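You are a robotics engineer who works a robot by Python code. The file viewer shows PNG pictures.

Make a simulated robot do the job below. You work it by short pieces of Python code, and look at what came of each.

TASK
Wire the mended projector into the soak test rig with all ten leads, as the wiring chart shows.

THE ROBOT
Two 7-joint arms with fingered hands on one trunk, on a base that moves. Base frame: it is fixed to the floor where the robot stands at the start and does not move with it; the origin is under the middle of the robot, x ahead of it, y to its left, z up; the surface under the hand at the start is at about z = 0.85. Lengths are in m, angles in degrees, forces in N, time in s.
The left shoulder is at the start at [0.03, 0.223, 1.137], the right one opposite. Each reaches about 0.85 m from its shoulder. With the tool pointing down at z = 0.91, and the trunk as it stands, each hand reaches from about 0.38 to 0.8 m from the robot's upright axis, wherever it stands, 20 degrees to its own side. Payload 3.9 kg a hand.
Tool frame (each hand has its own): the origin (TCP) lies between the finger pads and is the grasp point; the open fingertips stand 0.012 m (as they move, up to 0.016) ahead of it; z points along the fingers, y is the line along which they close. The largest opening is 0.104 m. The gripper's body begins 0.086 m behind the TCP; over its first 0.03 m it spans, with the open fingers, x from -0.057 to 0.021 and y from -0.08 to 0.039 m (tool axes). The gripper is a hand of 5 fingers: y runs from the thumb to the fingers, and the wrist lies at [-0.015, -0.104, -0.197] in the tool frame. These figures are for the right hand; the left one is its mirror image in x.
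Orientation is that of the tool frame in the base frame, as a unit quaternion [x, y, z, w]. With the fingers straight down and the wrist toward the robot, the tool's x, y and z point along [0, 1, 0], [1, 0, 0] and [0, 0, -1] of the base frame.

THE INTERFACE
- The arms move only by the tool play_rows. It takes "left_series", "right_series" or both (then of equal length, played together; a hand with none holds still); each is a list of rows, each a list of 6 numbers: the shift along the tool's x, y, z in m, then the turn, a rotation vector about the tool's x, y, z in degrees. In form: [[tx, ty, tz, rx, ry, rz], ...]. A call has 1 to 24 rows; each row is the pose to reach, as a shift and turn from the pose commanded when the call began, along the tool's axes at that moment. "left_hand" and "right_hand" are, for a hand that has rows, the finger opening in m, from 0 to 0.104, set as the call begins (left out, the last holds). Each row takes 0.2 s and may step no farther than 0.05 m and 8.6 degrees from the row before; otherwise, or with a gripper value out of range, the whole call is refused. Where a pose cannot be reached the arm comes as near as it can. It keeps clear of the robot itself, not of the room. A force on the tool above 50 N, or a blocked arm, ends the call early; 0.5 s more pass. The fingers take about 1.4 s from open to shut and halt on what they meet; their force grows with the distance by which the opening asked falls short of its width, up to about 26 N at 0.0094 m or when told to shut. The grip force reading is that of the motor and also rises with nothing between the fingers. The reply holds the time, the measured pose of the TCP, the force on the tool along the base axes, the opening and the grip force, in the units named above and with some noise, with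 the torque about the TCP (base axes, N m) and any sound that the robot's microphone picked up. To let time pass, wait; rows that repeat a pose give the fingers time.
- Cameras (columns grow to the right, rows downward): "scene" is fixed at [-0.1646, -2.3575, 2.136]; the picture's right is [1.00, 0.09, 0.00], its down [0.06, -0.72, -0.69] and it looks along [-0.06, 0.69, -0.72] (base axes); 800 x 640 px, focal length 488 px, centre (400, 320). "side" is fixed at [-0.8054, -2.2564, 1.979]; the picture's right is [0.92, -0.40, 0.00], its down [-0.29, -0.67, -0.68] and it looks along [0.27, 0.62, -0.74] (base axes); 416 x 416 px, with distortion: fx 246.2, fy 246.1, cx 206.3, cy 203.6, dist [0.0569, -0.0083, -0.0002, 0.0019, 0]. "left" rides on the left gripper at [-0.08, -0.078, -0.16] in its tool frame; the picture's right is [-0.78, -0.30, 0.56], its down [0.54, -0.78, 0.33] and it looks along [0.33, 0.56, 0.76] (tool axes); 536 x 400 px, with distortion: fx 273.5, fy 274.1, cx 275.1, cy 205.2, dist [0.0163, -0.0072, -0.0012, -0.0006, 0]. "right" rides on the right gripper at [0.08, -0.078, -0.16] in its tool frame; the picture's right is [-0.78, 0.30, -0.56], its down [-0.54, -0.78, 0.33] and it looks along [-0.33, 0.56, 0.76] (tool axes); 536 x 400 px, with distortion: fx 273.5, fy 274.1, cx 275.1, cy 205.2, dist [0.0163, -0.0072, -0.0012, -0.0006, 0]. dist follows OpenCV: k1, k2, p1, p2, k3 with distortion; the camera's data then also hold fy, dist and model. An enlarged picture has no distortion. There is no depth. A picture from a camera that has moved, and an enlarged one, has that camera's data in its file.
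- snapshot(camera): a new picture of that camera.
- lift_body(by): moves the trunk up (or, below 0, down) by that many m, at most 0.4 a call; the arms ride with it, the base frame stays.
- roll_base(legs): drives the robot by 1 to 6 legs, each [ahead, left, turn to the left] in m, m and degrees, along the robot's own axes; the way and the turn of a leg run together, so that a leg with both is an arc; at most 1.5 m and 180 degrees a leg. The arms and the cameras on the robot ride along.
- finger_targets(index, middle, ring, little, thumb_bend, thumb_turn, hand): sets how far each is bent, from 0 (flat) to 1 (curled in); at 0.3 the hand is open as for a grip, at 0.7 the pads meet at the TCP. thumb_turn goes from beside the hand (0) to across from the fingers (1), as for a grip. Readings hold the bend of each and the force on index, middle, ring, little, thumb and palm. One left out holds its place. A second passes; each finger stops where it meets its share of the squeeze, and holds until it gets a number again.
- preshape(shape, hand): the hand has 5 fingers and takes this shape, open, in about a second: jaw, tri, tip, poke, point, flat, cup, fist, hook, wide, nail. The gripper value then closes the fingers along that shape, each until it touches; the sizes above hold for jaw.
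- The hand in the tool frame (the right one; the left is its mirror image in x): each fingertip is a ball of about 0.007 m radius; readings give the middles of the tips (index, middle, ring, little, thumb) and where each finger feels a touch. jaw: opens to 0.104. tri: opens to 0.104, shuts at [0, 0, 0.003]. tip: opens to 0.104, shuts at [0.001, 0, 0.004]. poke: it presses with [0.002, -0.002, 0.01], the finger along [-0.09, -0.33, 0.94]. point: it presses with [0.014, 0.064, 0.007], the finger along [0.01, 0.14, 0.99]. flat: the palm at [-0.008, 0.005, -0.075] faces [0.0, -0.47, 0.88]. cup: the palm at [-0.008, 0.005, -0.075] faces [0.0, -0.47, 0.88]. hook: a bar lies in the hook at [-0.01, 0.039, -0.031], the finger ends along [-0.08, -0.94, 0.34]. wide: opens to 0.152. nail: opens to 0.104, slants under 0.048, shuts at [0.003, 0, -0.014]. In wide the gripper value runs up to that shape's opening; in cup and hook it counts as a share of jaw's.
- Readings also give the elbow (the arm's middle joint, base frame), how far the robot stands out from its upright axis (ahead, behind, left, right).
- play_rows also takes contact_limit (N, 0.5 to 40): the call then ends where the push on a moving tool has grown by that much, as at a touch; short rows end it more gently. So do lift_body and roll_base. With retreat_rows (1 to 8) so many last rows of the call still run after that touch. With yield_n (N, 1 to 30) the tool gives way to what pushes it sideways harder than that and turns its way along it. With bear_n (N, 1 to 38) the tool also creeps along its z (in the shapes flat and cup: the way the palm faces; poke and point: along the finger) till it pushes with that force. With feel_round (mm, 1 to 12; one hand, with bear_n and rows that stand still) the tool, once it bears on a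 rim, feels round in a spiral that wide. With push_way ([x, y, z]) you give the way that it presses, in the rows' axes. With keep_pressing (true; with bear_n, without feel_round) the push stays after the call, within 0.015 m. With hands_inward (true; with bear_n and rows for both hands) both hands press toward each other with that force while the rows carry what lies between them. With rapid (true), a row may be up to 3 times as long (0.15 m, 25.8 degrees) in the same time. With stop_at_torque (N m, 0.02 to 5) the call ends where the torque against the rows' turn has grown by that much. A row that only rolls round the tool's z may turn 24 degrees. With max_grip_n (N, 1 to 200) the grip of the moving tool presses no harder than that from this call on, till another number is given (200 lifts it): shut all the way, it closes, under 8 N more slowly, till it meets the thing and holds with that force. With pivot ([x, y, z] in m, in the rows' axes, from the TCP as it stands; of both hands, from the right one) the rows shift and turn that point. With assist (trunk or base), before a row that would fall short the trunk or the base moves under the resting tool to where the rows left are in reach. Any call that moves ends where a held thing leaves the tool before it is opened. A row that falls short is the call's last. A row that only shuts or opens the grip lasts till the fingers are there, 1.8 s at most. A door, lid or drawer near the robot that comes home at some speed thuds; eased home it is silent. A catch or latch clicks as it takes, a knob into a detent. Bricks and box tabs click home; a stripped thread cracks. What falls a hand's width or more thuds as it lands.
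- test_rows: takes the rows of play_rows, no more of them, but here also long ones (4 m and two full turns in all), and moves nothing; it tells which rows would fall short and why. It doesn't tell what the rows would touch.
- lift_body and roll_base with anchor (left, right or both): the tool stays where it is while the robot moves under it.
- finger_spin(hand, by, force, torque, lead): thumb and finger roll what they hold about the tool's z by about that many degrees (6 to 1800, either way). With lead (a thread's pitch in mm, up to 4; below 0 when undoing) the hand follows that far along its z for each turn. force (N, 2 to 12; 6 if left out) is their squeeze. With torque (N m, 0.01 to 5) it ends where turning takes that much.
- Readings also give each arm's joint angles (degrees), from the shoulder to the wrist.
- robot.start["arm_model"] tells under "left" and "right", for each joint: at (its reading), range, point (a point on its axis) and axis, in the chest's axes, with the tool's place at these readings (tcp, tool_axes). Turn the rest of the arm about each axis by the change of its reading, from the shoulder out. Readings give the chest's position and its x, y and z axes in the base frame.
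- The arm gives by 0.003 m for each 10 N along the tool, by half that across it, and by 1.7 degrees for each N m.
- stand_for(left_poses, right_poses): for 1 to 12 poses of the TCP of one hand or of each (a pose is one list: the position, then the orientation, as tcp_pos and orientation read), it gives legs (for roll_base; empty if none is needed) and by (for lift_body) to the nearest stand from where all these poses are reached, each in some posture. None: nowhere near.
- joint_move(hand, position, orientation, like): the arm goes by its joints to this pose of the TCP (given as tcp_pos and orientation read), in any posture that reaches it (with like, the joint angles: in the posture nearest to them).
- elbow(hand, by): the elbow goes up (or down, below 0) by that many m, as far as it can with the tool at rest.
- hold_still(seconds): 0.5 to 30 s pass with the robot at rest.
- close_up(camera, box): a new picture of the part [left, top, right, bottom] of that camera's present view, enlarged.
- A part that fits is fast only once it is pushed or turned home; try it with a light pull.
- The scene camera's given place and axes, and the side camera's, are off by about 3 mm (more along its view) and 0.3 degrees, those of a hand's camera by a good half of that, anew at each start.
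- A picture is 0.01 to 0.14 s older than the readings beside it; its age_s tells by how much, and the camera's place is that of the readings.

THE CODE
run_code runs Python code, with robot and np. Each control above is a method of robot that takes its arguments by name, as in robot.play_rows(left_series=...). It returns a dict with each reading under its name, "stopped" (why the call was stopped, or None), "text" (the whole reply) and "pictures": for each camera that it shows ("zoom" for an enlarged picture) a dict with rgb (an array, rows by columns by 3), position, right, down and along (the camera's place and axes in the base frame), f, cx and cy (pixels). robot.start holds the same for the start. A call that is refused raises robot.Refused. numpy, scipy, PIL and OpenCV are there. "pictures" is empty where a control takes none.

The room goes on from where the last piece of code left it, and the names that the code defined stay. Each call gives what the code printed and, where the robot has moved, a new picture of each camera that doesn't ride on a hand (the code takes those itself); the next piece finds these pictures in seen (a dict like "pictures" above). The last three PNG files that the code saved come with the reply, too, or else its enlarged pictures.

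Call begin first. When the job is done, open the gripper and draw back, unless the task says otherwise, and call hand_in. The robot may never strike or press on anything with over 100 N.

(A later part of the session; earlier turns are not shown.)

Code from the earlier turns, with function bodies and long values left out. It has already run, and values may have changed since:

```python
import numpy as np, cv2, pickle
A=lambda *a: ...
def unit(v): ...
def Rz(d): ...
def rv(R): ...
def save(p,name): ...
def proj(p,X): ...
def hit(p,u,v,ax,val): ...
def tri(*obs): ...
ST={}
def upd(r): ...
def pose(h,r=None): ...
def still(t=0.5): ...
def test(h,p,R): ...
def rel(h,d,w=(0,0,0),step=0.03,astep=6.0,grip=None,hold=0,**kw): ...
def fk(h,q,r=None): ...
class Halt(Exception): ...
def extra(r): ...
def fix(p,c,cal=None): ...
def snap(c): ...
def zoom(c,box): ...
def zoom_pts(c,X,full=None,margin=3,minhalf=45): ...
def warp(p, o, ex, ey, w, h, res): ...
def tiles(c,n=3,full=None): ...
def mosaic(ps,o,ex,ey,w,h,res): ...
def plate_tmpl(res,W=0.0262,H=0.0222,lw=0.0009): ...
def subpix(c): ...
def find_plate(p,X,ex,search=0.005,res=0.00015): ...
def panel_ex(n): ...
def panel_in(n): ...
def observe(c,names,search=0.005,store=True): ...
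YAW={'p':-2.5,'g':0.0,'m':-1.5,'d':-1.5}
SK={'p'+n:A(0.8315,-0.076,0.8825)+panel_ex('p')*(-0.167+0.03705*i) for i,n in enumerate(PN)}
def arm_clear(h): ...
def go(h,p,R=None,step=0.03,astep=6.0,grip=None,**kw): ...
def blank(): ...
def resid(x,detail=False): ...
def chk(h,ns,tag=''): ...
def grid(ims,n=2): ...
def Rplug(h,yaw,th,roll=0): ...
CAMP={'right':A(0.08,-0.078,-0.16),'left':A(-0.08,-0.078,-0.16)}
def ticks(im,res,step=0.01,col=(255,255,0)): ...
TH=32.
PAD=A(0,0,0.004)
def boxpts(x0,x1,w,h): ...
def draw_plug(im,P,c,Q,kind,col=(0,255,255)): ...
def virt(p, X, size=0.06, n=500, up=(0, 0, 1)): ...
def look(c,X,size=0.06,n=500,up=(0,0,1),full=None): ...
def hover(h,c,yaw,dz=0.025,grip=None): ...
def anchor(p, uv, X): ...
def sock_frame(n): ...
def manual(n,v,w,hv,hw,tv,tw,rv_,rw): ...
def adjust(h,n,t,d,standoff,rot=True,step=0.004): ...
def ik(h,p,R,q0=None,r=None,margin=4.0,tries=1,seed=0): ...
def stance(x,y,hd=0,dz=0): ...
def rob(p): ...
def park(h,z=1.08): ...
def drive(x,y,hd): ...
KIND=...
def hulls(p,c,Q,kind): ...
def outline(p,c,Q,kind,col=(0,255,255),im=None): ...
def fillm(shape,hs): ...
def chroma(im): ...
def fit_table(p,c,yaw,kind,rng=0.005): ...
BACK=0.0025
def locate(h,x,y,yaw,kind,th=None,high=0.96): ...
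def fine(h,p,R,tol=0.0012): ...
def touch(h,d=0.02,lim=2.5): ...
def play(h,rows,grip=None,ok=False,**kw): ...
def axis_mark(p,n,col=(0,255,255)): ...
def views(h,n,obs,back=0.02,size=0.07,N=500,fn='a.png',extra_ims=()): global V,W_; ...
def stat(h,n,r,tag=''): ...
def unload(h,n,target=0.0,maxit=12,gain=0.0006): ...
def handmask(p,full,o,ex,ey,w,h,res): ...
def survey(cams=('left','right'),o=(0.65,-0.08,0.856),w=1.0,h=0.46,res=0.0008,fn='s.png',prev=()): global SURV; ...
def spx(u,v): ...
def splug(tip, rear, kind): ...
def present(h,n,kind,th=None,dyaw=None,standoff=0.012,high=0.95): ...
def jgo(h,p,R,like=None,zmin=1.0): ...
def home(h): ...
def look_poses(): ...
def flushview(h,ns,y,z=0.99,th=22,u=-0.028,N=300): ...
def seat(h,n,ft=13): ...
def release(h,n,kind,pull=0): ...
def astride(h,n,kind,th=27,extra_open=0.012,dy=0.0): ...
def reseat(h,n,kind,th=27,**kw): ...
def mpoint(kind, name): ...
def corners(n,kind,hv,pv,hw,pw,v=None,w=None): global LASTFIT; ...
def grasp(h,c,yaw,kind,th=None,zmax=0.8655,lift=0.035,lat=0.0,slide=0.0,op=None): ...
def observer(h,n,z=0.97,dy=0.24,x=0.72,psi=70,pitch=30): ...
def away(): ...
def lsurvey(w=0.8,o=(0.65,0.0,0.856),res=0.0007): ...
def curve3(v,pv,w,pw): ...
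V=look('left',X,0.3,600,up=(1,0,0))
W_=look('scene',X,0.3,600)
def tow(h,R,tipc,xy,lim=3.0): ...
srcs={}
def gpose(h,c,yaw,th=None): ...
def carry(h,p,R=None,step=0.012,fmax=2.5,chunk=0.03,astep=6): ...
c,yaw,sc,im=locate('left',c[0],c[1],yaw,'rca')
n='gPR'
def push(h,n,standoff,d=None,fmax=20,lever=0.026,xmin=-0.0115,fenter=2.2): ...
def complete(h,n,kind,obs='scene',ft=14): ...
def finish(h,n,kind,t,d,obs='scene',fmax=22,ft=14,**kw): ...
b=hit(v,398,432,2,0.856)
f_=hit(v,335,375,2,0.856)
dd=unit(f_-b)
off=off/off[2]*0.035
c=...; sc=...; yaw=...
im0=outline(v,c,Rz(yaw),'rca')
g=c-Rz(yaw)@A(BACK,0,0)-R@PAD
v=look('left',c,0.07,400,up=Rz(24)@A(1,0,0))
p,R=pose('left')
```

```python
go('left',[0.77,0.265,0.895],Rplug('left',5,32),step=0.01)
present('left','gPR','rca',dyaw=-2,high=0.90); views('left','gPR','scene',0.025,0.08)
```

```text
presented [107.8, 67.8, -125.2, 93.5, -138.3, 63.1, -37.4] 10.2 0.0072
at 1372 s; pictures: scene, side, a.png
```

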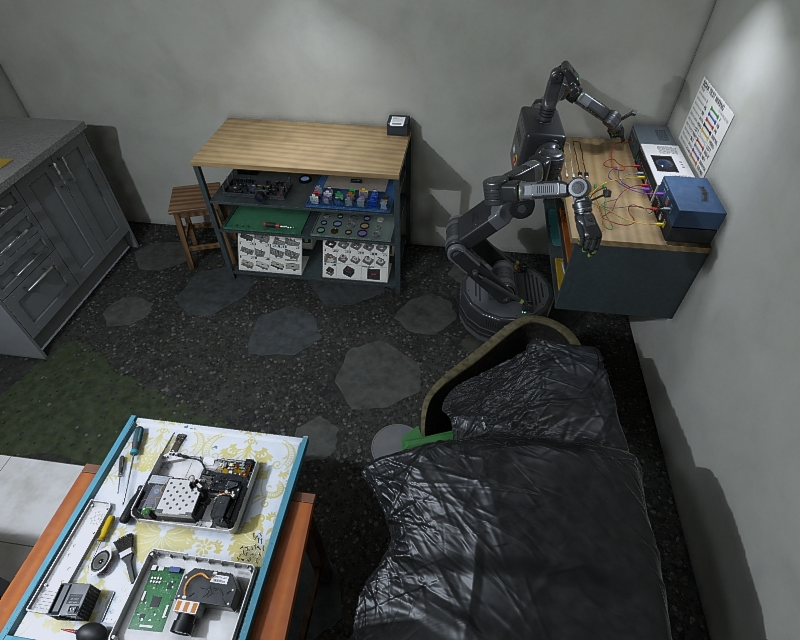

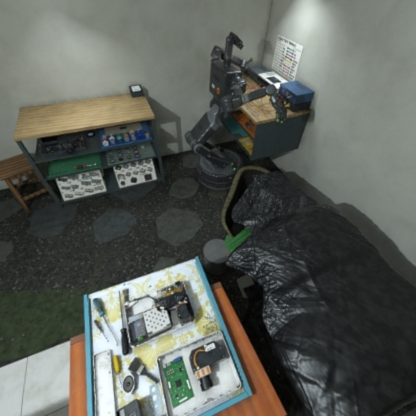

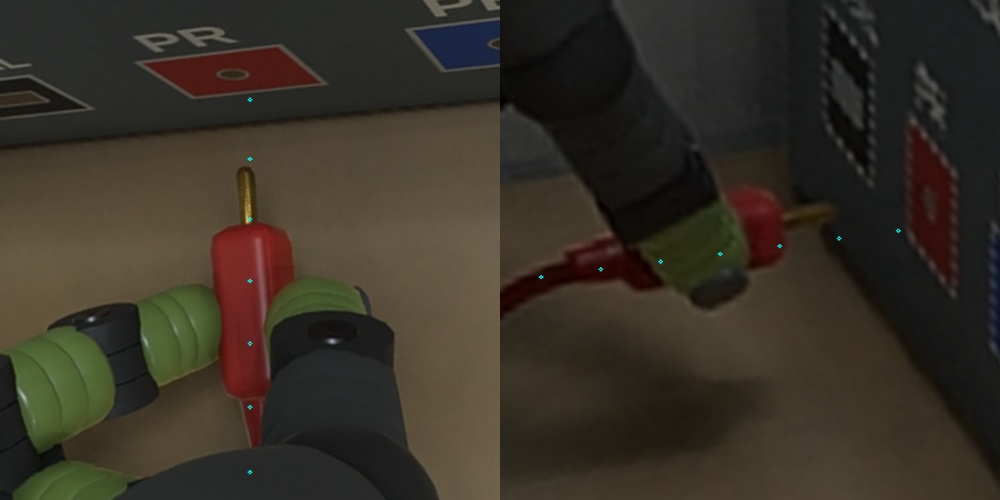

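```python
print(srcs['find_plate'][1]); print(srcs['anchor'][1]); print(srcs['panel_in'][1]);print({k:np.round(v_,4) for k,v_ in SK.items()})
def marks(v,names,sz=5):
    im=v['rgb'].copy()
    for k in names:
        u=proj(v,SK[k]); cv2.drawMarker(im,(int(round(u[0])),int(round(u[1]))),(0,255,255),cv2.MARKER_CROSS,sz,1)
    return im
w=look('scene',(SK['gPB']+SK['gY'])/2,0.2,900); v=look('left',SK['gPR'],0.22,900,up=panel_in('gPR'))
save(grid([marks(w,SK),marks(v,SK)]),'a.png')
```

```text
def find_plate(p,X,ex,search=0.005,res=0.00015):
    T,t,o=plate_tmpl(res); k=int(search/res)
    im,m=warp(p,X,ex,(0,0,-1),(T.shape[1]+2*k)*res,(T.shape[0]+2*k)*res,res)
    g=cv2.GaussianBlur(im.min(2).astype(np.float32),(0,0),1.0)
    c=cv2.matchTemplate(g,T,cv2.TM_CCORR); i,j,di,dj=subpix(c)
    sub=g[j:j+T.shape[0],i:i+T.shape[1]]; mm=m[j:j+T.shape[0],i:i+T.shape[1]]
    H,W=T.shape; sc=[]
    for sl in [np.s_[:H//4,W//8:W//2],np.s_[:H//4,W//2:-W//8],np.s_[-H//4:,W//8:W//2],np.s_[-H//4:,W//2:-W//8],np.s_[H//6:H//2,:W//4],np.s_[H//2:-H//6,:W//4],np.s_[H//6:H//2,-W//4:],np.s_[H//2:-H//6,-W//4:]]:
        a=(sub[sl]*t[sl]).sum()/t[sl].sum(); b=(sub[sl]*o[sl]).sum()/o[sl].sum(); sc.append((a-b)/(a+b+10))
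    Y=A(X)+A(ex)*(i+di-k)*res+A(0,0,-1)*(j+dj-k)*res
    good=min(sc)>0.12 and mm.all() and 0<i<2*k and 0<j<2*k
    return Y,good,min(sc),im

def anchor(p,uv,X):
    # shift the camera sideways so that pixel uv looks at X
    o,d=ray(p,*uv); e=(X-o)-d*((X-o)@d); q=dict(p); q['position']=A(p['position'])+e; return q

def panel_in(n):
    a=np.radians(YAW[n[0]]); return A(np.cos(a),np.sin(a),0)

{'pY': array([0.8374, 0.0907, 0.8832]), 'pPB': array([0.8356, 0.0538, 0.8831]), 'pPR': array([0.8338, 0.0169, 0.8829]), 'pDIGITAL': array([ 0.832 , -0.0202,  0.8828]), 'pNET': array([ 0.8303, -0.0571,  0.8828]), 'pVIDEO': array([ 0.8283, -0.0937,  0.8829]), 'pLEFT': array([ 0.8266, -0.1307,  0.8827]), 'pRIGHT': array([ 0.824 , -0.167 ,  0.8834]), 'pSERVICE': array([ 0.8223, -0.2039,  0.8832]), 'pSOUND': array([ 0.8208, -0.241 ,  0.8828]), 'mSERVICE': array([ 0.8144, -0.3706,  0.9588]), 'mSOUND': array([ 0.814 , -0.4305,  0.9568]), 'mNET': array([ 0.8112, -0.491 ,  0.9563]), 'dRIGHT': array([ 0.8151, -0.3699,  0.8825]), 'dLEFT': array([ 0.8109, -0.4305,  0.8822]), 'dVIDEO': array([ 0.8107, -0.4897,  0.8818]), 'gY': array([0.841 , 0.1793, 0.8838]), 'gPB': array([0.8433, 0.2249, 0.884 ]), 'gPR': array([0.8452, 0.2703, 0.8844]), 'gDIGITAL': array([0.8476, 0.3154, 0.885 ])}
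at 1372 s; pictures: a.png
```

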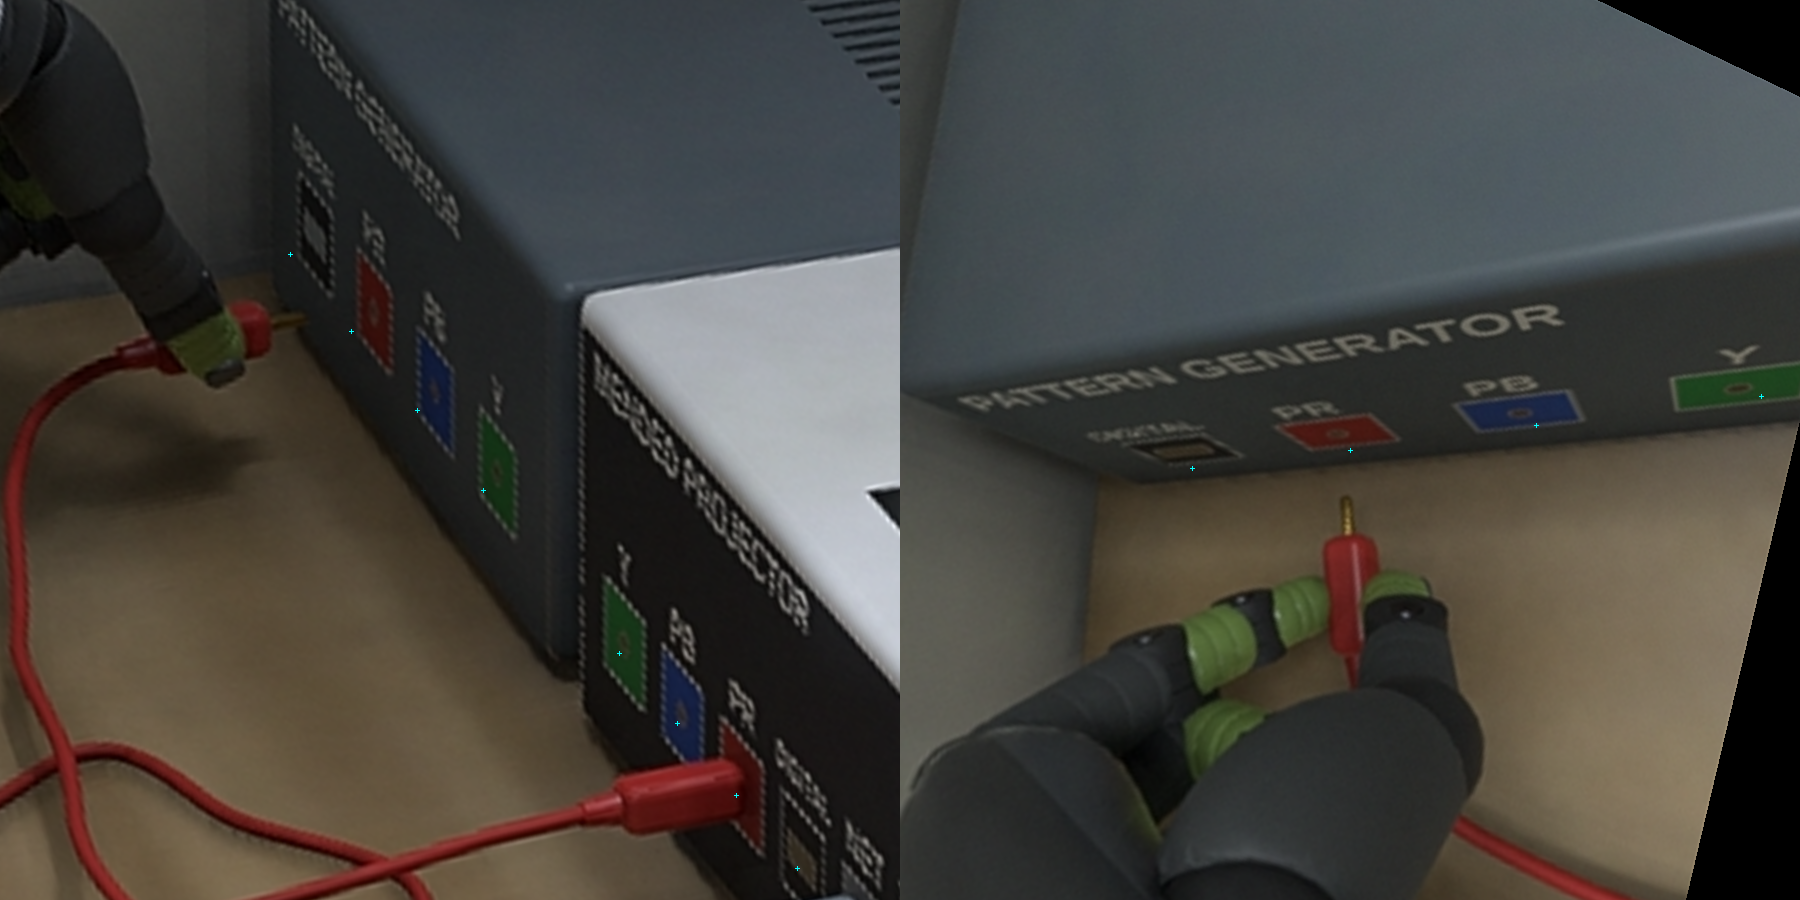

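```python
for k,dx in(('gY',0.003),('gPB',0.0035),('gPR',0.0043),('gDIGITAL',0.005)): SK[k]=SK[k]+A(dx,0.002,0)
YAW['g']=-3.6; a=panel_in(n)
t,d=manual(n,V,W_,(232,74),(431,207),(246,168),(336,211),(258,440),(66,266))
adjust('left',n,t,unit(a+(d-a)*0.6),0.0035); views('left',n,'scene',0.016,0.055)
```

```text
tip offset mm [-17.15  -4.18   3.27] err [0.12, 0.12] yaw 1.8 pitch up 3.9
at 1373 s; pictures: scene, side, a.png
```

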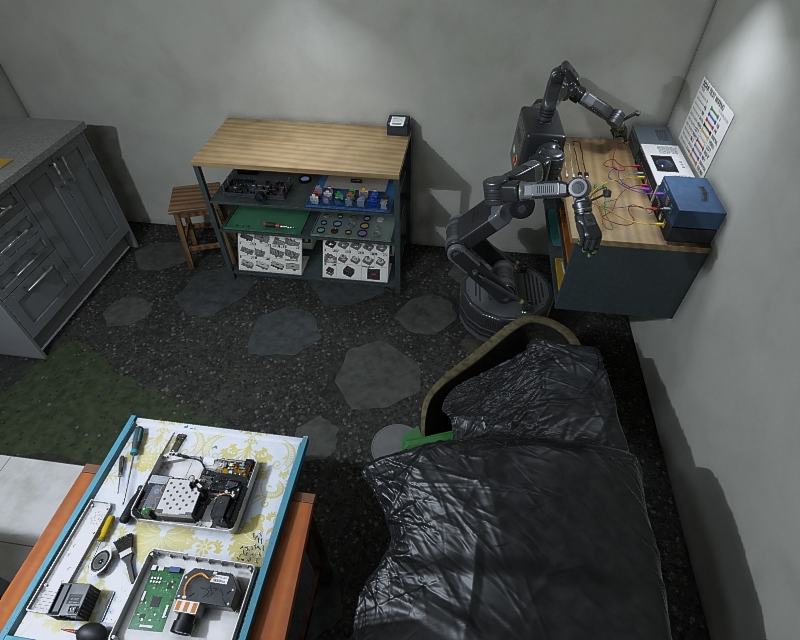

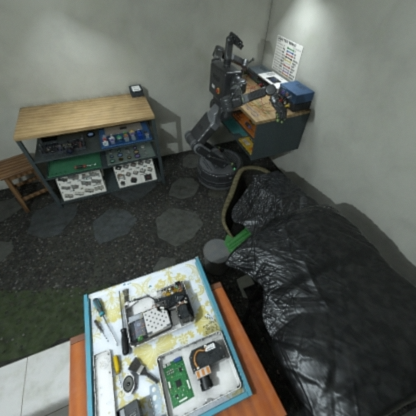

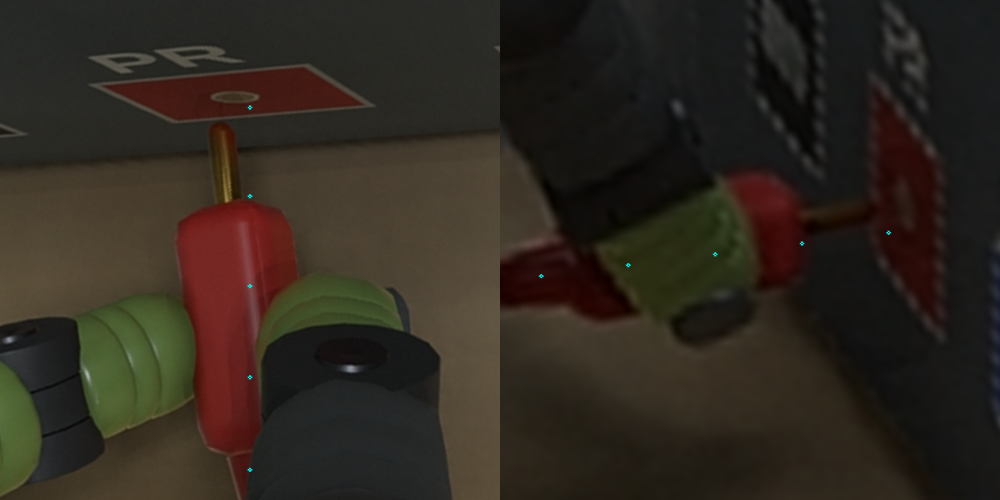

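```python
t,d=manual(n,V,W_,(234,97),(407,204),(221,122),(376,210),(250,490),(5,274))
finish('left',n,'rca',t,d,'scene',fmax=17)
```

```text
tip offset mm [-2.64  2.18 -1.26] err [0.24, 0.24] yaw 4.7 pitch up 0.6
corrected; look again
at 1374 s; pictures: scene, side, a.png
```

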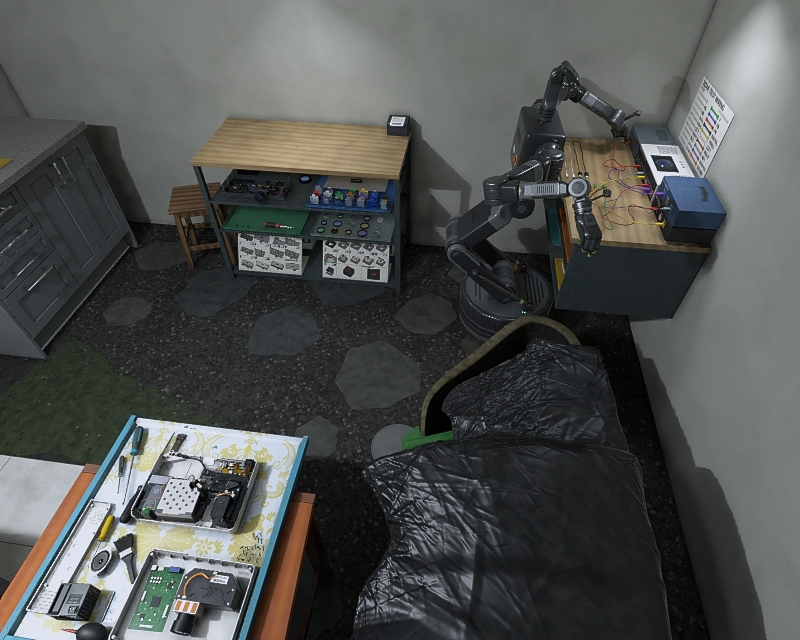

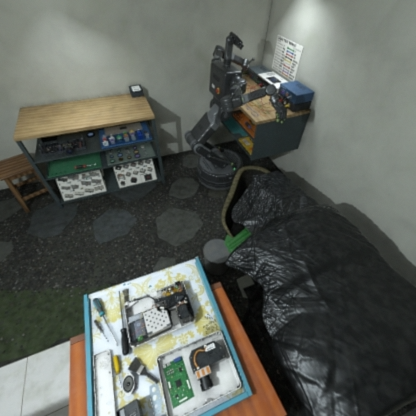

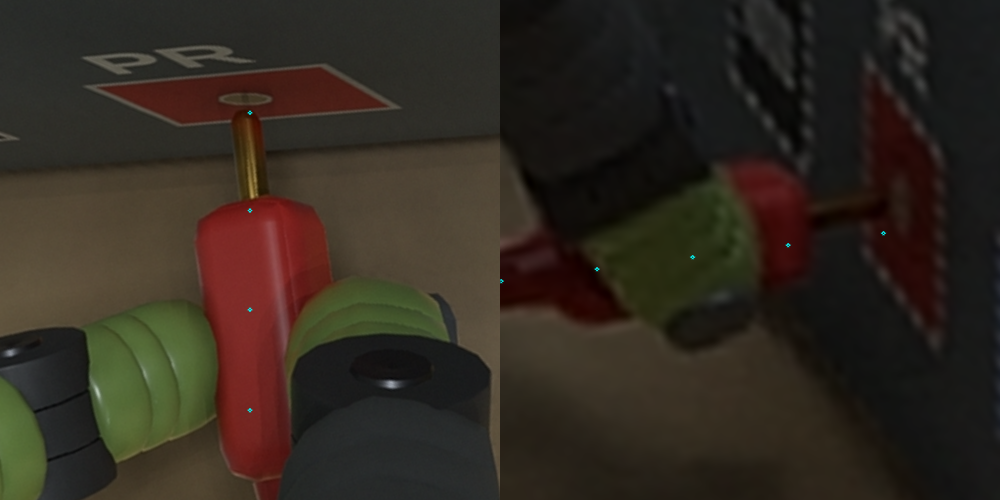

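```python
t,d=manual(n,V,W_,(245,99),(403,203),(245,110),(388,205),(277,495),(5,272))
finish('left',n,'rca',t,d,'scene',fmax=17)
```

```text
tip offset mm [-1.33  0.06 -0.04] err [0.21, 0.21] yaw 4.8 pitch up 0.7
   enter [-24.8  -2.4   5.2] F [-0.7  0.9 -0. ] grip 19.3 0.0068
MISS?
snap None
at 1378 s; pictures: scene, side, a.png
```

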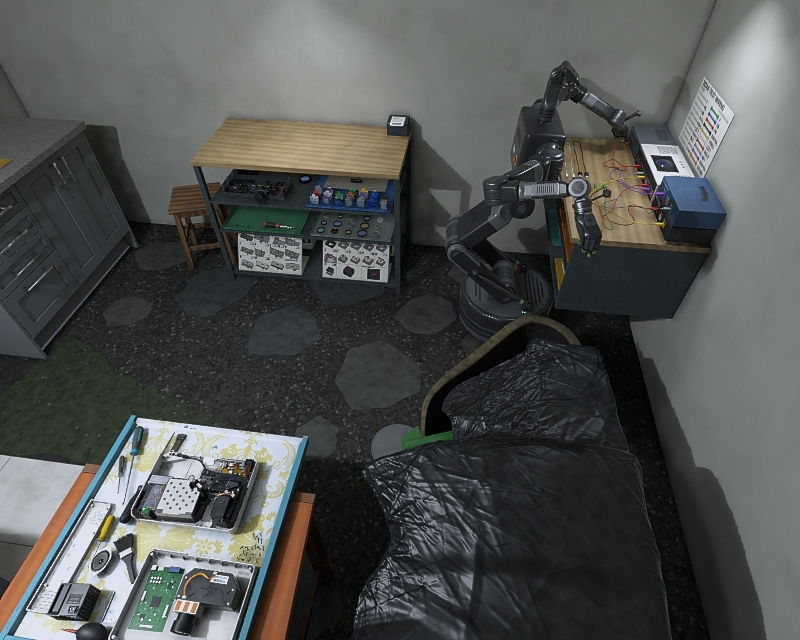

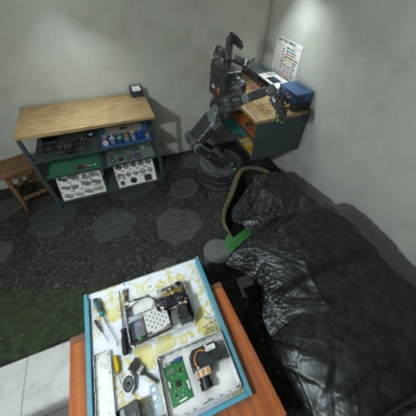

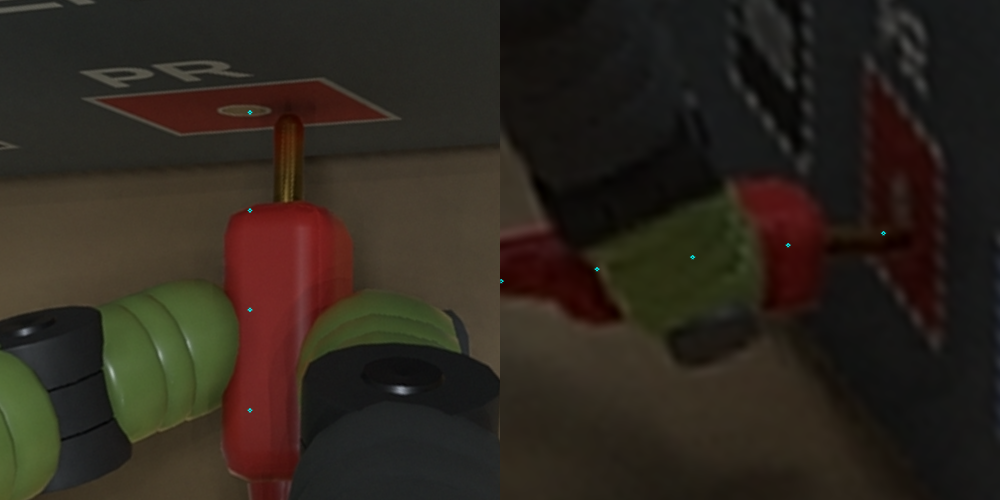

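```python
def where(h,n,tag=''):
    F=sock_frame(n); ps=[];ws=[]
    still(); p,R=pose(h); print(tag,np.round(F.T@(p-SK[n])*1000,2),np.round(rv(R@Rplug(h,YAW[n[0]],TH).T),2),ST[h+'_joint angles']); return F.T@(p-SK[n])
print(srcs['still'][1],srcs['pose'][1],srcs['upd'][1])
F=sock_frame(n); where('left',n,'now')
rel('left',F@A(-0.016,0.003,0.0015),step=0.003,hold=1); where('left',n,'back')
for i in range(3):
    rel('left',F@A(0.003,0,0),step=0.001,hold=2); where('left',n,'fwd')
views('left',n,'scene',0.018,0.06)
```

```text
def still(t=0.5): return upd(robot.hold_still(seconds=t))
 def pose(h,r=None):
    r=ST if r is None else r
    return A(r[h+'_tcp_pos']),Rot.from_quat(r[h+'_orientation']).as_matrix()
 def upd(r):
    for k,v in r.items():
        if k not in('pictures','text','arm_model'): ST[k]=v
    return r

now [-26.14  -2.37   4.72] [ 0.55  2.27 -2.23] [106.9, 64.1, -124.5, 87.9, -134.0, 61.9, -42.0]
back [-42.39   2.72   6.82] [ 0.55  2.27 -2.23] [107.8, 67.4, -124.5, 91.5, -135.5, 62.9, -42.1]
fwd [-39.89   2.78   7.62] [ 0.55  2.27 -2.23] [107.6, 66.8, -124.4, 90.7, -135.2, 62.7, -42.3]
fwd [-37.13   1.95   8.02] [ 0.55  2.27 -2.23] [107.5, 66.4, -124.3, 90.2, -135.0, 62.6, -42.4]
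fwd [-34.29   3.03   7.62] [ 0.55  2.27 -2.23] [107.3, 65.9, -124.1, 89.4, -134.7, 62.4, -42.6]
at 1386 s; pictures: scene, side, a.png
```

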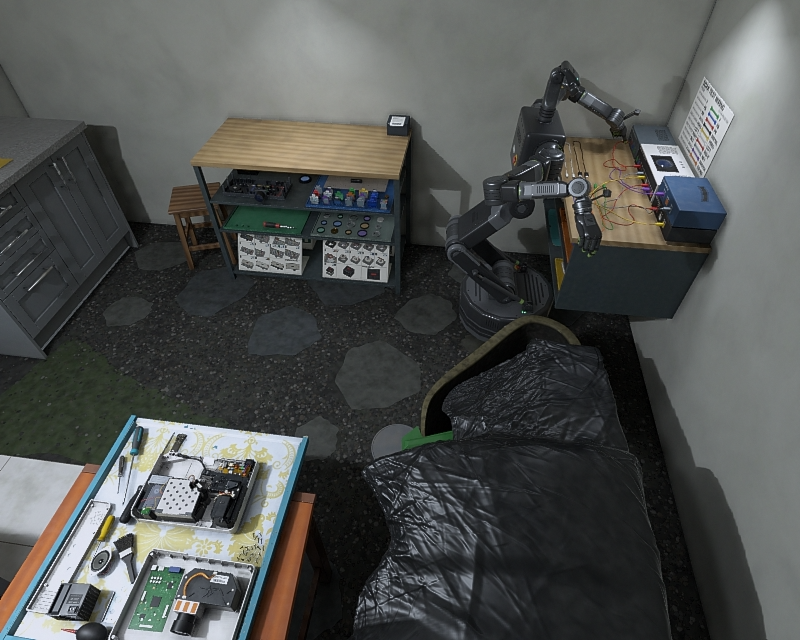

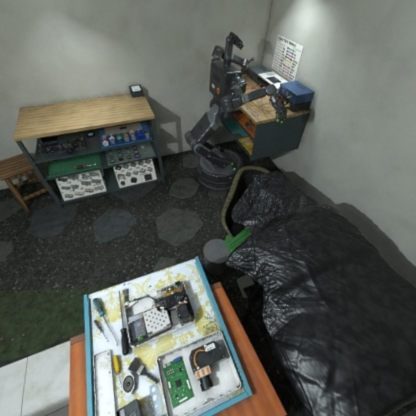

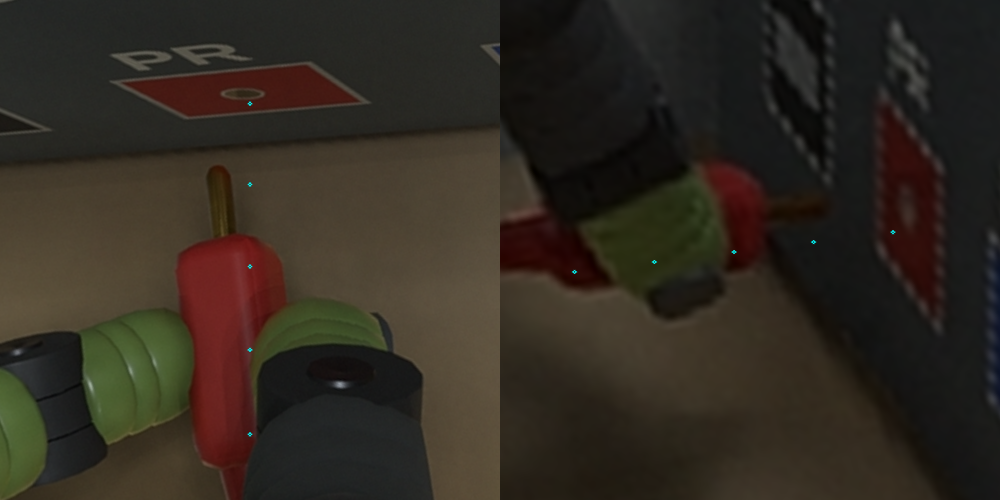

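```python
t,d=manual(n,V,W_,(242,94),(409,209),(218,166),(329,205),(240,495),(5,247))
adjust('left',n,t,d,0.005,rot=False,step=0.001); where('left',n); views('left',n,'scene',0.014,0.05)
```

```text
tip offset mm [-8.95  3.    0.45] err [0.18, 0.18] yaw 5.1 pitch up -2.0
 [-29.79  -1.6    4.92] [ 0.55  2.27 -2.23] [106.7, 64.9, -123.9, 88.7, -134.5, 62.3, -42.2]
at 1388 s; pictures: scene, side, a.png
```

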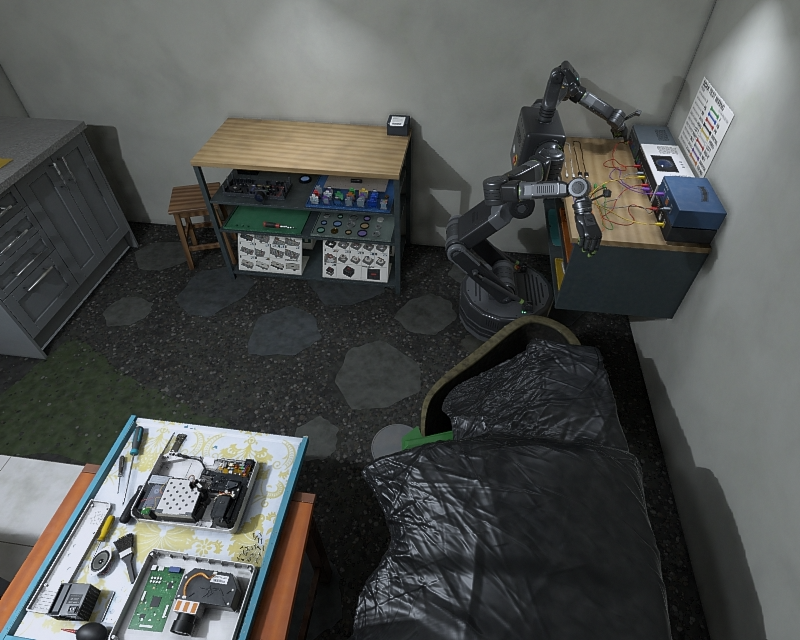

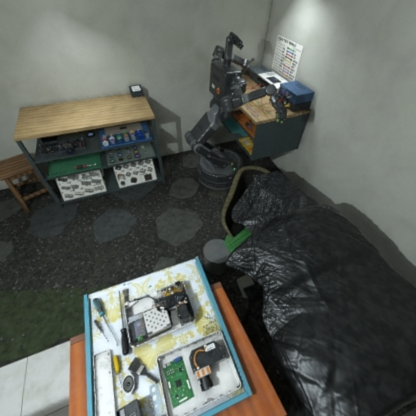

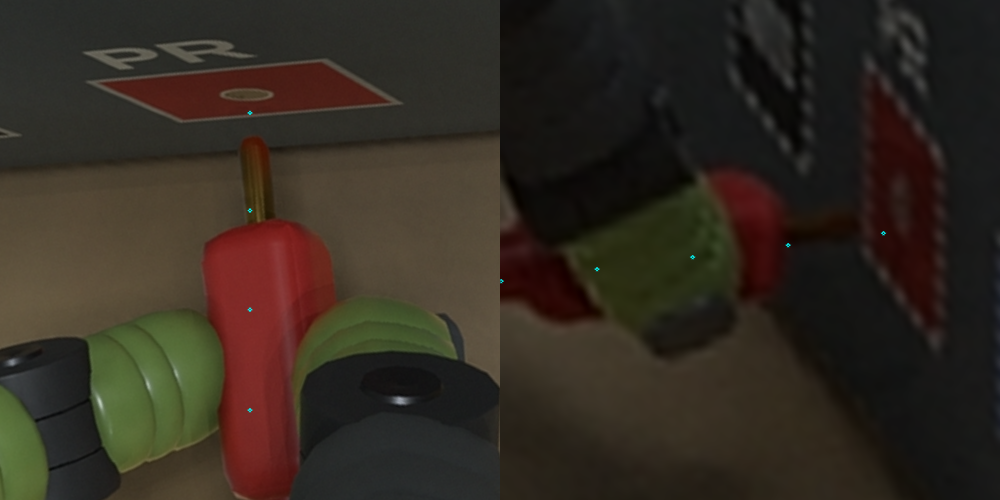

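```python
def avg(h,n,k=6):
    F=sock_frame(n); ps=[]
    for i in range(k): still(); ps.append(F.T@(pose(h)[0]-SK[n])*1000)
    return np.array(ps)
np.set_printoptions(precision=2,suppress=True)
ps=avg('left',n,8); print(ps.mean(0),ps.std(0)); prev=ps.mean(0)
for dd in [(-6,0,0),(2,0,0),(0,1,0),(0,0,1),(0,0,1),(1,0,0),(1,0,0),(1,0,0)]:
    rel('left',F@A(dd)*1e-3,step=0.001,hold=1); ps=avg('left',n,6); m_=ps.mean(0); print(dd,m_-prev,'abs',m_,'sd',ps.std(0),ST['left_joint angles']); prev=m_
print(ST.keys())
```

```text
[-29.8   -1.5    4.92] [0. 0. 0.]
(-6, 0, 0) [-6.12  0.13  2.03] abs [-35.92  -1.36   6.95] sd [0.   0.04 0.07] [107.0, 65.9, -123.9, 90.1, -135.0, 62.9, -42.0]
(2, 0, 0) [ 1.62 -0.22 -0.65] abs [-34.3   -1.58   6.3 ] sd [0.   0.   0.04] [106.9, 65.6, -123.8, 89.7, -134.8, 62.8, -42.1]
(0, 1, 0) [-0.39  2.81 -0.37] abs [-34.7    1.24   5.94] sd [0.04 0.05 0.04] [106.9, 65.8, -123.8, 89.6, -134.8, 62.6, -42.4]
(0, 0, 1) [-0.35 -0.54  2.47] abs [-35.05   0.7    8.4 ] sd [0.   0.04 0.04] [107.1, 65.8, -123.7, 89.6, -134.7, 62.7, -42.5]
(0, 0, 1) [ 1.54 -0.64  1.12] abs [-33.5    0.06   9.52] sd [0.   0.04 0.  ] [107.1, 65.7, -123.7, 89.5, -134.6, 62.8, -42.7]
(1, 0, 0) [ 1.28  0.1  -0.6 ] abs [-32.22   0.16   8.92] sd [0.04 0.06 0.  ] [107.0, 65.5, -123.6, 89.3, -134.5, 62.7, -42.6]
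(1, 0, 0) [ 1.14  1.47 -1.  ] abs [-31.08   1.63   7.92] sd [0.04 0.   0.  ] [106.9, 65.3, -123.6, 89.0, -134.4, 62.6, -42.7]
(1, 0, 0) [-0.02 -0.    0.  ] abs [-31.1    1.63   7.92] sd [0. 0. 0.] [106.9, 65.3, -123.6, 89.0, -134.4, 62.6, -42.7]
dict_keys(['stopped', 'clock', 'left_tcp_pos', 'left_orientation', 'left_force', 'left_mean force', 'left_torque', 'left_finger_gap', 'left_gripper_force', 'left_shape', 'left_bend', 'left_finger forces', 'left_fingertips', 'left_joint angles', 'left_elbow', 'right_tcp_pos', 'right_orientation', 'right_force', 'right_mean force', 'right_torque', 'right_finger_gap', 'right_gripper_force', 'right_shape', 'right_bend', 'right_finger forces', 'right_fingertips', 'right_joint angles', 'right_elbow', 'trunk travel left (down, up)', 'robot x, y, heading', 'stands out', 'chest position', 'chest axes', "left joints allow a turn about the tool's z of", 'the left forearm leant on something, up to 14 N', 'stops so far', 'stopped in row 7 (left hand)', "right joints allow a turn about the tool's z of", 'the left forearm leant on something, up to 12 N', 'the left forearm leant on something, up to 9 N', 'the left forearm leant on something, up to 4 N', 'right_touch', 'stopped in row 6 (right hand)', 'heard', 'left hand out of reach, approached as far as the arm can', 'left_touch', 'stopped in row 10 (left hand)', 'stopped in row 11 (left hand)', 'stopped in row 12 (left hand)', 'stopped in row 9 (left hand)', 'stopped in row 8 (left hand)', 'stopped in row 15 (left hand)', 'stopped in row 5 (left hand)', 'right hand out of reach, approached as far as the arm can', 'stopped in row 11 (right hand)', 'stopped in row 4 (right hand)', 'stopped in row 5 (right hand)', 'stopped in row 10 (right hand)', 'stopped in row 4 (left hand)', 'stopped in row 2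 (left hand)', 'stopped in row 3 (left hand)', 'stopped in row 6 (left hand)'])
at 1425 s; pictures: scene, side
```

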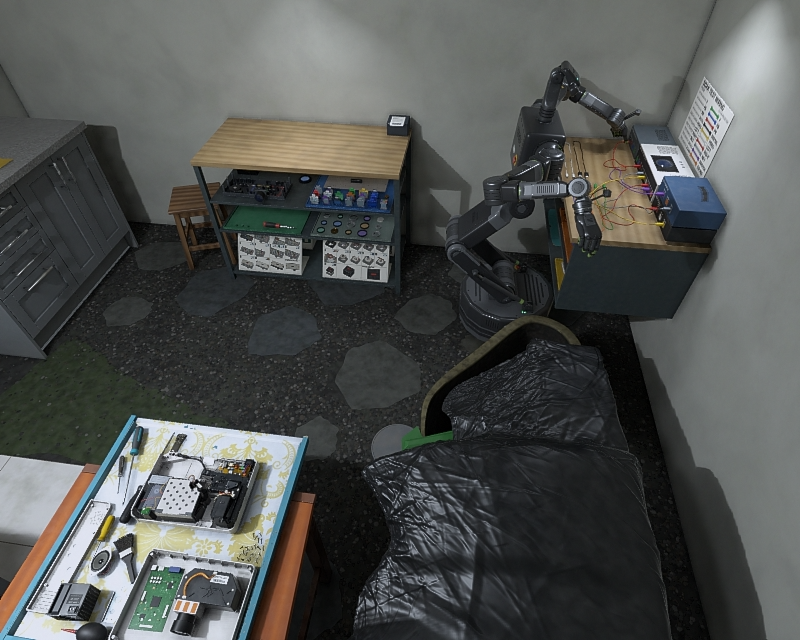

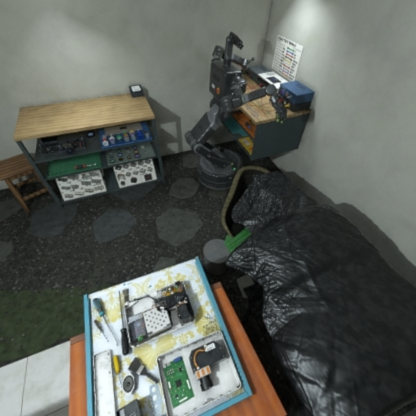

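```python
open('lib27.py','w').write('''
TR={}
def _prep(v):
    im=v['rgb'].astype(np.float32); return cv2.GaussianBlur(im,(0,0),1.2)-cv2.GaussianBlur(im,(0,0),14)
def _box(uv,l,t,r,b,N=500):
    return [int(np.clip(x,0,N)) for x in(uv[0]+l,uv[1]+t,uv[0]+r,uv[1]+b)]
def _match(ref,box,im,guess,rng=45):
    l,t,r,b=box; T=ref[t:b,l:r]; P=120; big=cv2.copyMakeBorder(im,P,P,P,P,cv2.BORDER_CONSTANT,value=0)
    gx,gy=[int(np.clip(round(g),-P+rng,P-rng)) for g in guess]
    win=big[P+t+gy-rng:P+b+gy+rng,P+l+gx-rng:P+r+gx+rng]
    c=cv2.matchTemplate(win,T,cv2.TM_CCOEFF_NORMED); i,j,di,dj=subpix(c)
    return A(gx-rng+i+di,gy-rng+j+dj),float(c[j,i])
def tviews(h,n,obs='scene',back=0.014,size=0.055):
    views(h,n,obs,back,size); TR.clear(); TR.update(back=back,size=size,obs=obs,h=h,n=n)
def tinit(hv,hw,tv,tw,nose=0.010,half=0.008):
    s=500/TR['size']; TR.update(hv=A(hv),hw=A(hw),tv=A(tv),tw=A(tw),V=_prep(V),W=_prep(W_),g=[A(0,0)]*3)
    TR['bh']=_box(hv,-0.019*s,-0.007*s,0.019*s,0.0016*s)
    TR['bv']=_box(tv,-(half+0.004)*s,(nose-0.004)*s,(half+0.004)*s,(nose+0.014)*s)
    TR['bw']=_box(tw,-(nose+0.02)*s,-0.009*s,-(nose-0.003)*s,0.014*s)
    return toff(V,W_,A(hv),A(tv),A(tw))
def toff(v,w,hv,tv,tw):
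    n=TR['n']; S=SK[n]; v=anchor(v,hv,S); w=anchor(w,TR['hw'],S); t,e=tri((v,*tv),(w,*tw))
    TR['off']=sock_frame(n).T@(t-S); TR['err']=e[0]; TR['last']=(hv,tv,tw); return TR['off']
def track():
    global V,W_
    h,n=TR['h'],TR['n']; X=SK[n]-panel_in(n)*TR['back']
    V=look(h,X,TR['size'],500,up=panel_in(n)); W_=look(TR['obs'],X,TR['size'],500); a,b=_prep(V),_prep(W_)
    d1,s1=_match(TR['V'],TR['bh'],a,TR['g'][0]); d2,s2=_match(TR['V'],TR['bv'],a,TR['g'][1]); d3,s3=_match(TR['W'],TR['bw'],b,TR['g'][2])
    TR['g']=[d1,d2,d3]; TR['sc']=(round(s1,2),round(s2,2),round(s3,2))
    return toff(V,W_,TR['hv']+d1,TR['tv']+d2,TR['tw']+d3)
def tshow(fn='a.png'):
    hv,tv,tw=TR['last']; a,b=V['rgb'].copy(),W_['rgb'].copy()
    for im,uv,col in((a,hv,(0,255,255)),(a,tv,(255,0,255)),(b,TR['hw'],(0,255,255)),(b,tw,(255,0,255))):
        cv2.drawMarker(im,(int(round(uv[0])),int(round(uv[1]))),col,cv2.MARKER_CROSS,7,1)
    save(grid([a,b]),fn)
def servo(depth=0.0025,tol=0.0006,maxit=24,gain=0.7,fstop=2.5):
    h,n=TR['h'],TR['n']; F=sock_frame(n); off=TR['off']; res='maxit'
    for i in range(maxit):
        lat=np.linalg.norm(off[1:])
        if off[0]>=depth: res='in'; break
        if off[0]>0.0008: m=A(0.001,0,0) if lat<0.0015 else None
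        elif lat<tol or (lat<0.0009 and off[0]>-0.0005): m=A(0.0012 if off[0]>-0.0028 else min(0.003,-off[0]-0.0015),-off[1]*0.5,-off[2]*0.5)
        else: m=A(np.clip((-off[0]-0.0018)*0.5,-0.0015 if lat>0.0012 else 0,0.002),-off[1]*gain,-off[2]*gain)
        if m is None: res='aside'; break
        r=rel(h,F@m,step=0.001,hold=3,ok=True); f=F.T@A(r[h+'_mean force']); off=track()
        print('  mv',np.round(m*1000,1),'off',np.round(off*1000,2),'F',np.round(f,1),TR['sc'],TR['err'])
        if min(TR['sc'])<0.55: res='lost'; break
        if f[0]<-fstop: res='force'; break
    tshow(); print(res); return res
''')
exec(open('lib27.py').read())
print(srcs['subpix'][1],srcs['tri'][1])
tviews('left',n)
```

```text
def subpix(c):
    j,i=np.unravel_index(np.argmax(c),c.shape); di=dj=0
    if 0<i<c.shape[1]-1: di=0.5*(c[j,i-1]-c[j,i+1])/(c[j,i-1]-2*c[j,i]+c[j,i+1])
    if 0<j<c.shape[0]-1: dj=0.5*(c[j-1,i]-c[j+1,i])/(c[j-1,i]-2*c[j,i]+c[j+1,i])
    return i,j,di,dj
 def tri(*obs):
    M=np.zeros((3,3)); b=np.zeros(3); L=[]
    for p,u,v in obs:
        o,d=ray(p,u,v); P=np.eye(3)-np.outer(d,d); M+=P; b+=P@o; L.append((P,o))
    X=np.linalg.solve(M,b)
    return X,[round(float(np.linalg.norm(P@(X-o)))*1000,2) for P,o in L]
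at 1425 s; pictures: a.png
```

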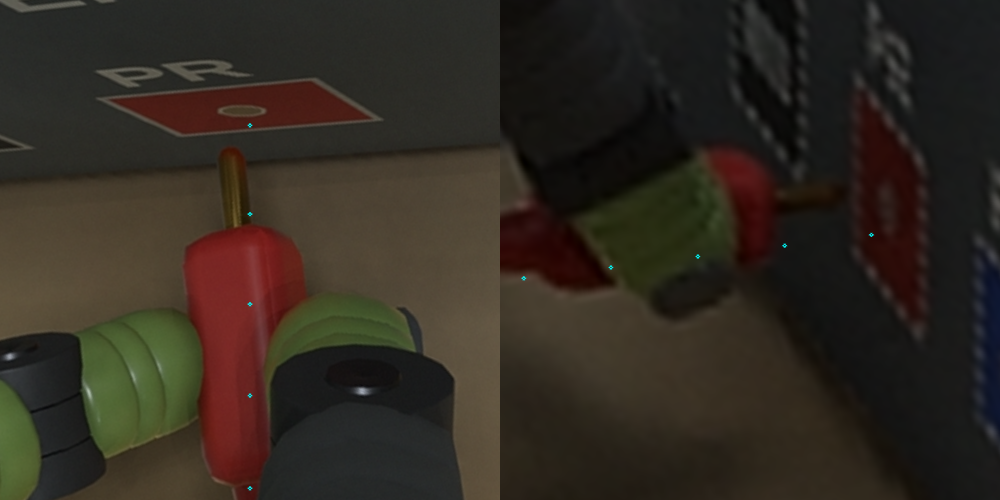

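```python
print(tinit((241,111),(389,207),(231,148),(348,193))*1000)
res=servo()
```

```text
[-4.62  0.25  2.18]
  mv [ 1.4 -0.2 -1.5] off [-2.42 -0.75  0.44] F [-0.3 -0.2 -0.1] (0.93, 0.95, 0.78) 0.34
  mv [ 0.3  0.5 -0.3] off [-2.51  0.12  0.51] F [-0.1 -0.4 -0.4] (0.94, 0.96, 0.8) 0.32
  mv [ 1.2 -0.1 -0.3] off [-1.54 -0.05 -0.29] F [-0.1 -0.2  0. ] (0.89, 0.95, 0.7) 0.37
  mv [1.2 0.  0.1] off [-0.48 -0.08  0.92] F [ 0.  -0.5 -0.3] (0.82, 0.94, 0.74) 0.21
  mv [ 0.   0.1 -0.6] off [ 0.33  0.62 -0.82] F [ 0.  -0.6 -0.1] (0.79, 0.92, 0.74) 0.3
  mv [ 0.  -0.4  0.6] off [0.24 0.16 0.49] F [-0.  -0.1 -0.3] (0.77, 0.92, 0.73) 0.31
  mv [ 1.2 -0.1 -0.2] off [0.95 0.16 0.5 ] F [-0.7  0.1 -0.4] (0.71, 0.89, 0.72) 0.26
  mv [1. 0. 0.] off [1.76 0.27 0.79] F [-1.8 -0.2  0.2] (0.65, 0.84, 0.71) 0.32
  mv [1. 0. 0.] off [2.81 0.12 0.22] F [-2.  -0.8  0.3] (0.6, 0.77, 0.71) 0.46
in
at 1435 s; pictures: scene, side, a.png
```

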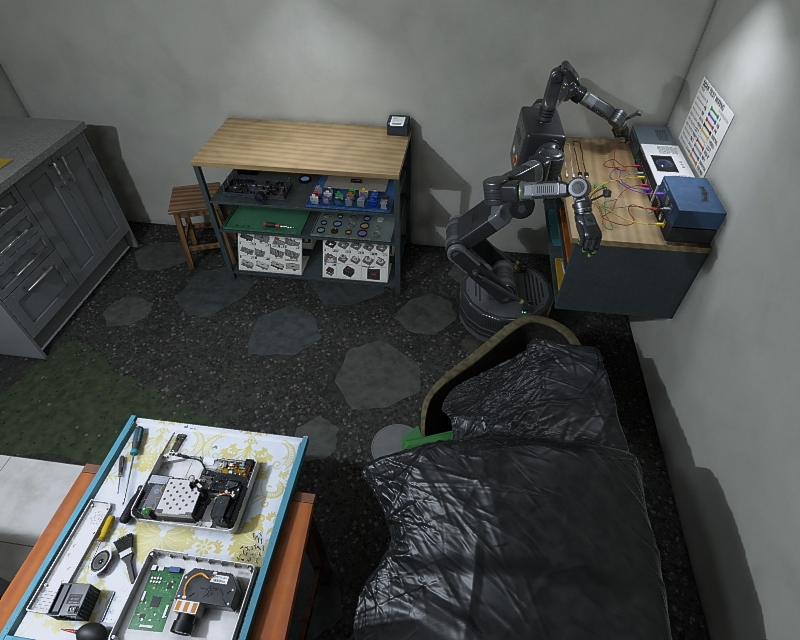

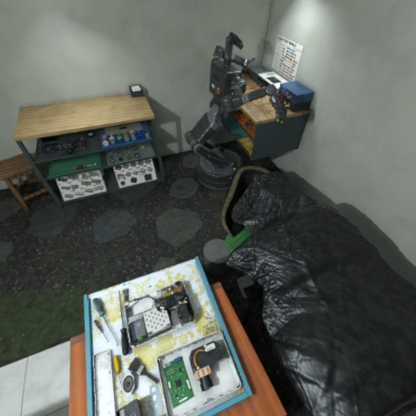

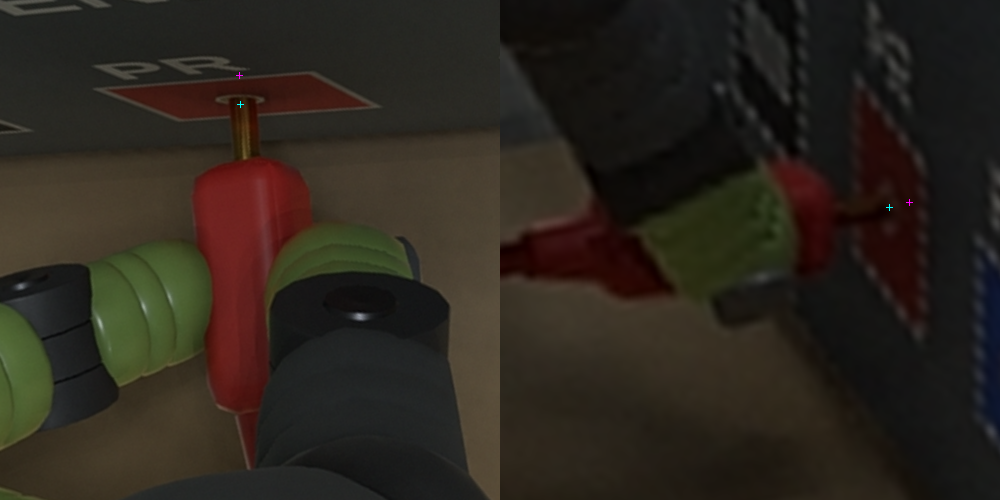

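```python
open('lib28.py','w').write('''
def ram(h,n,kind,d=None,fmax=17,ft=14,xmin=-0.0105):
    a=panel_in(n); snapd=False; lever=KIND[kind][3]+0.013
    f=stat(h,n,still(),'start')
    if d is not None:
        lat=(d-a*(d@a))*lever
        if np.linalg.norm(lat)>0.001: r=rel(h,lat+a*0.001,step=0.001,hold=2,ok=True); f=stat(h,n,r,'level')
    fp=f[0]
    for i in range(16):
        r=rel(h,a*(0.003 if f[0]>-7 else 0.002 if f[0]>-12 else 0.0012),step=0.001,hold=2,ok=True); f=stat(h,n,r,'push')
        if 'heard' in r['text']: snapd=True; break
        if f[0]<-fmax or r['stopped']: break
        if (pose(h)[0]-SK[n])@a>xmin: print('too deep'); break
        if f[0]>fp+1.5 and fp<-4: print('force fell'); break
        fp=f[0]
    print('snap',snapd)
    if snapd: complete(h,n,kind,'scene',ft)
    else: views(h,n,'scene',0.014,0.055)
    return snapd
''')
exec(open('lib28.py').read())
ram('left',n,'rca',unit(F@A(1,0.07,-0.02)))
```

```text
start [-24.3   1.9   5.9] F [-1.7 -0.7  0.1] grip 14.7 0.0063
   level [-21.9   1.    7.4] F [-1.5 -0.5  0.6] grip 10.3 0.0085
   push [-20.9   1.3   5.8] F [-4.  -1.2  0.6] grip 23.4 0.0071
   push [-19.4   2.3   6.5] F [-7.7 -0.9  1.4] grip 23.9 0.0069
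   push [-17.6   4.    5.6] F [-9.2 -1.2  1.6] grip 23.4 0.0068
  >> heard: snap
   push [-14.5   3.4   6.3] F [-8.6 -1.3  1.4] grip 23.3 0.0068
snap True
   seated [-13.1   2.9   5.6] F [-14.3  -2.2   1.2] grip 23.7 0.0071
   at -2.0 N: [-15.9   1.9   5.1] [-2.  -0.2 -2. ]
at 1453 s; pictures: scene, side, a.png
```

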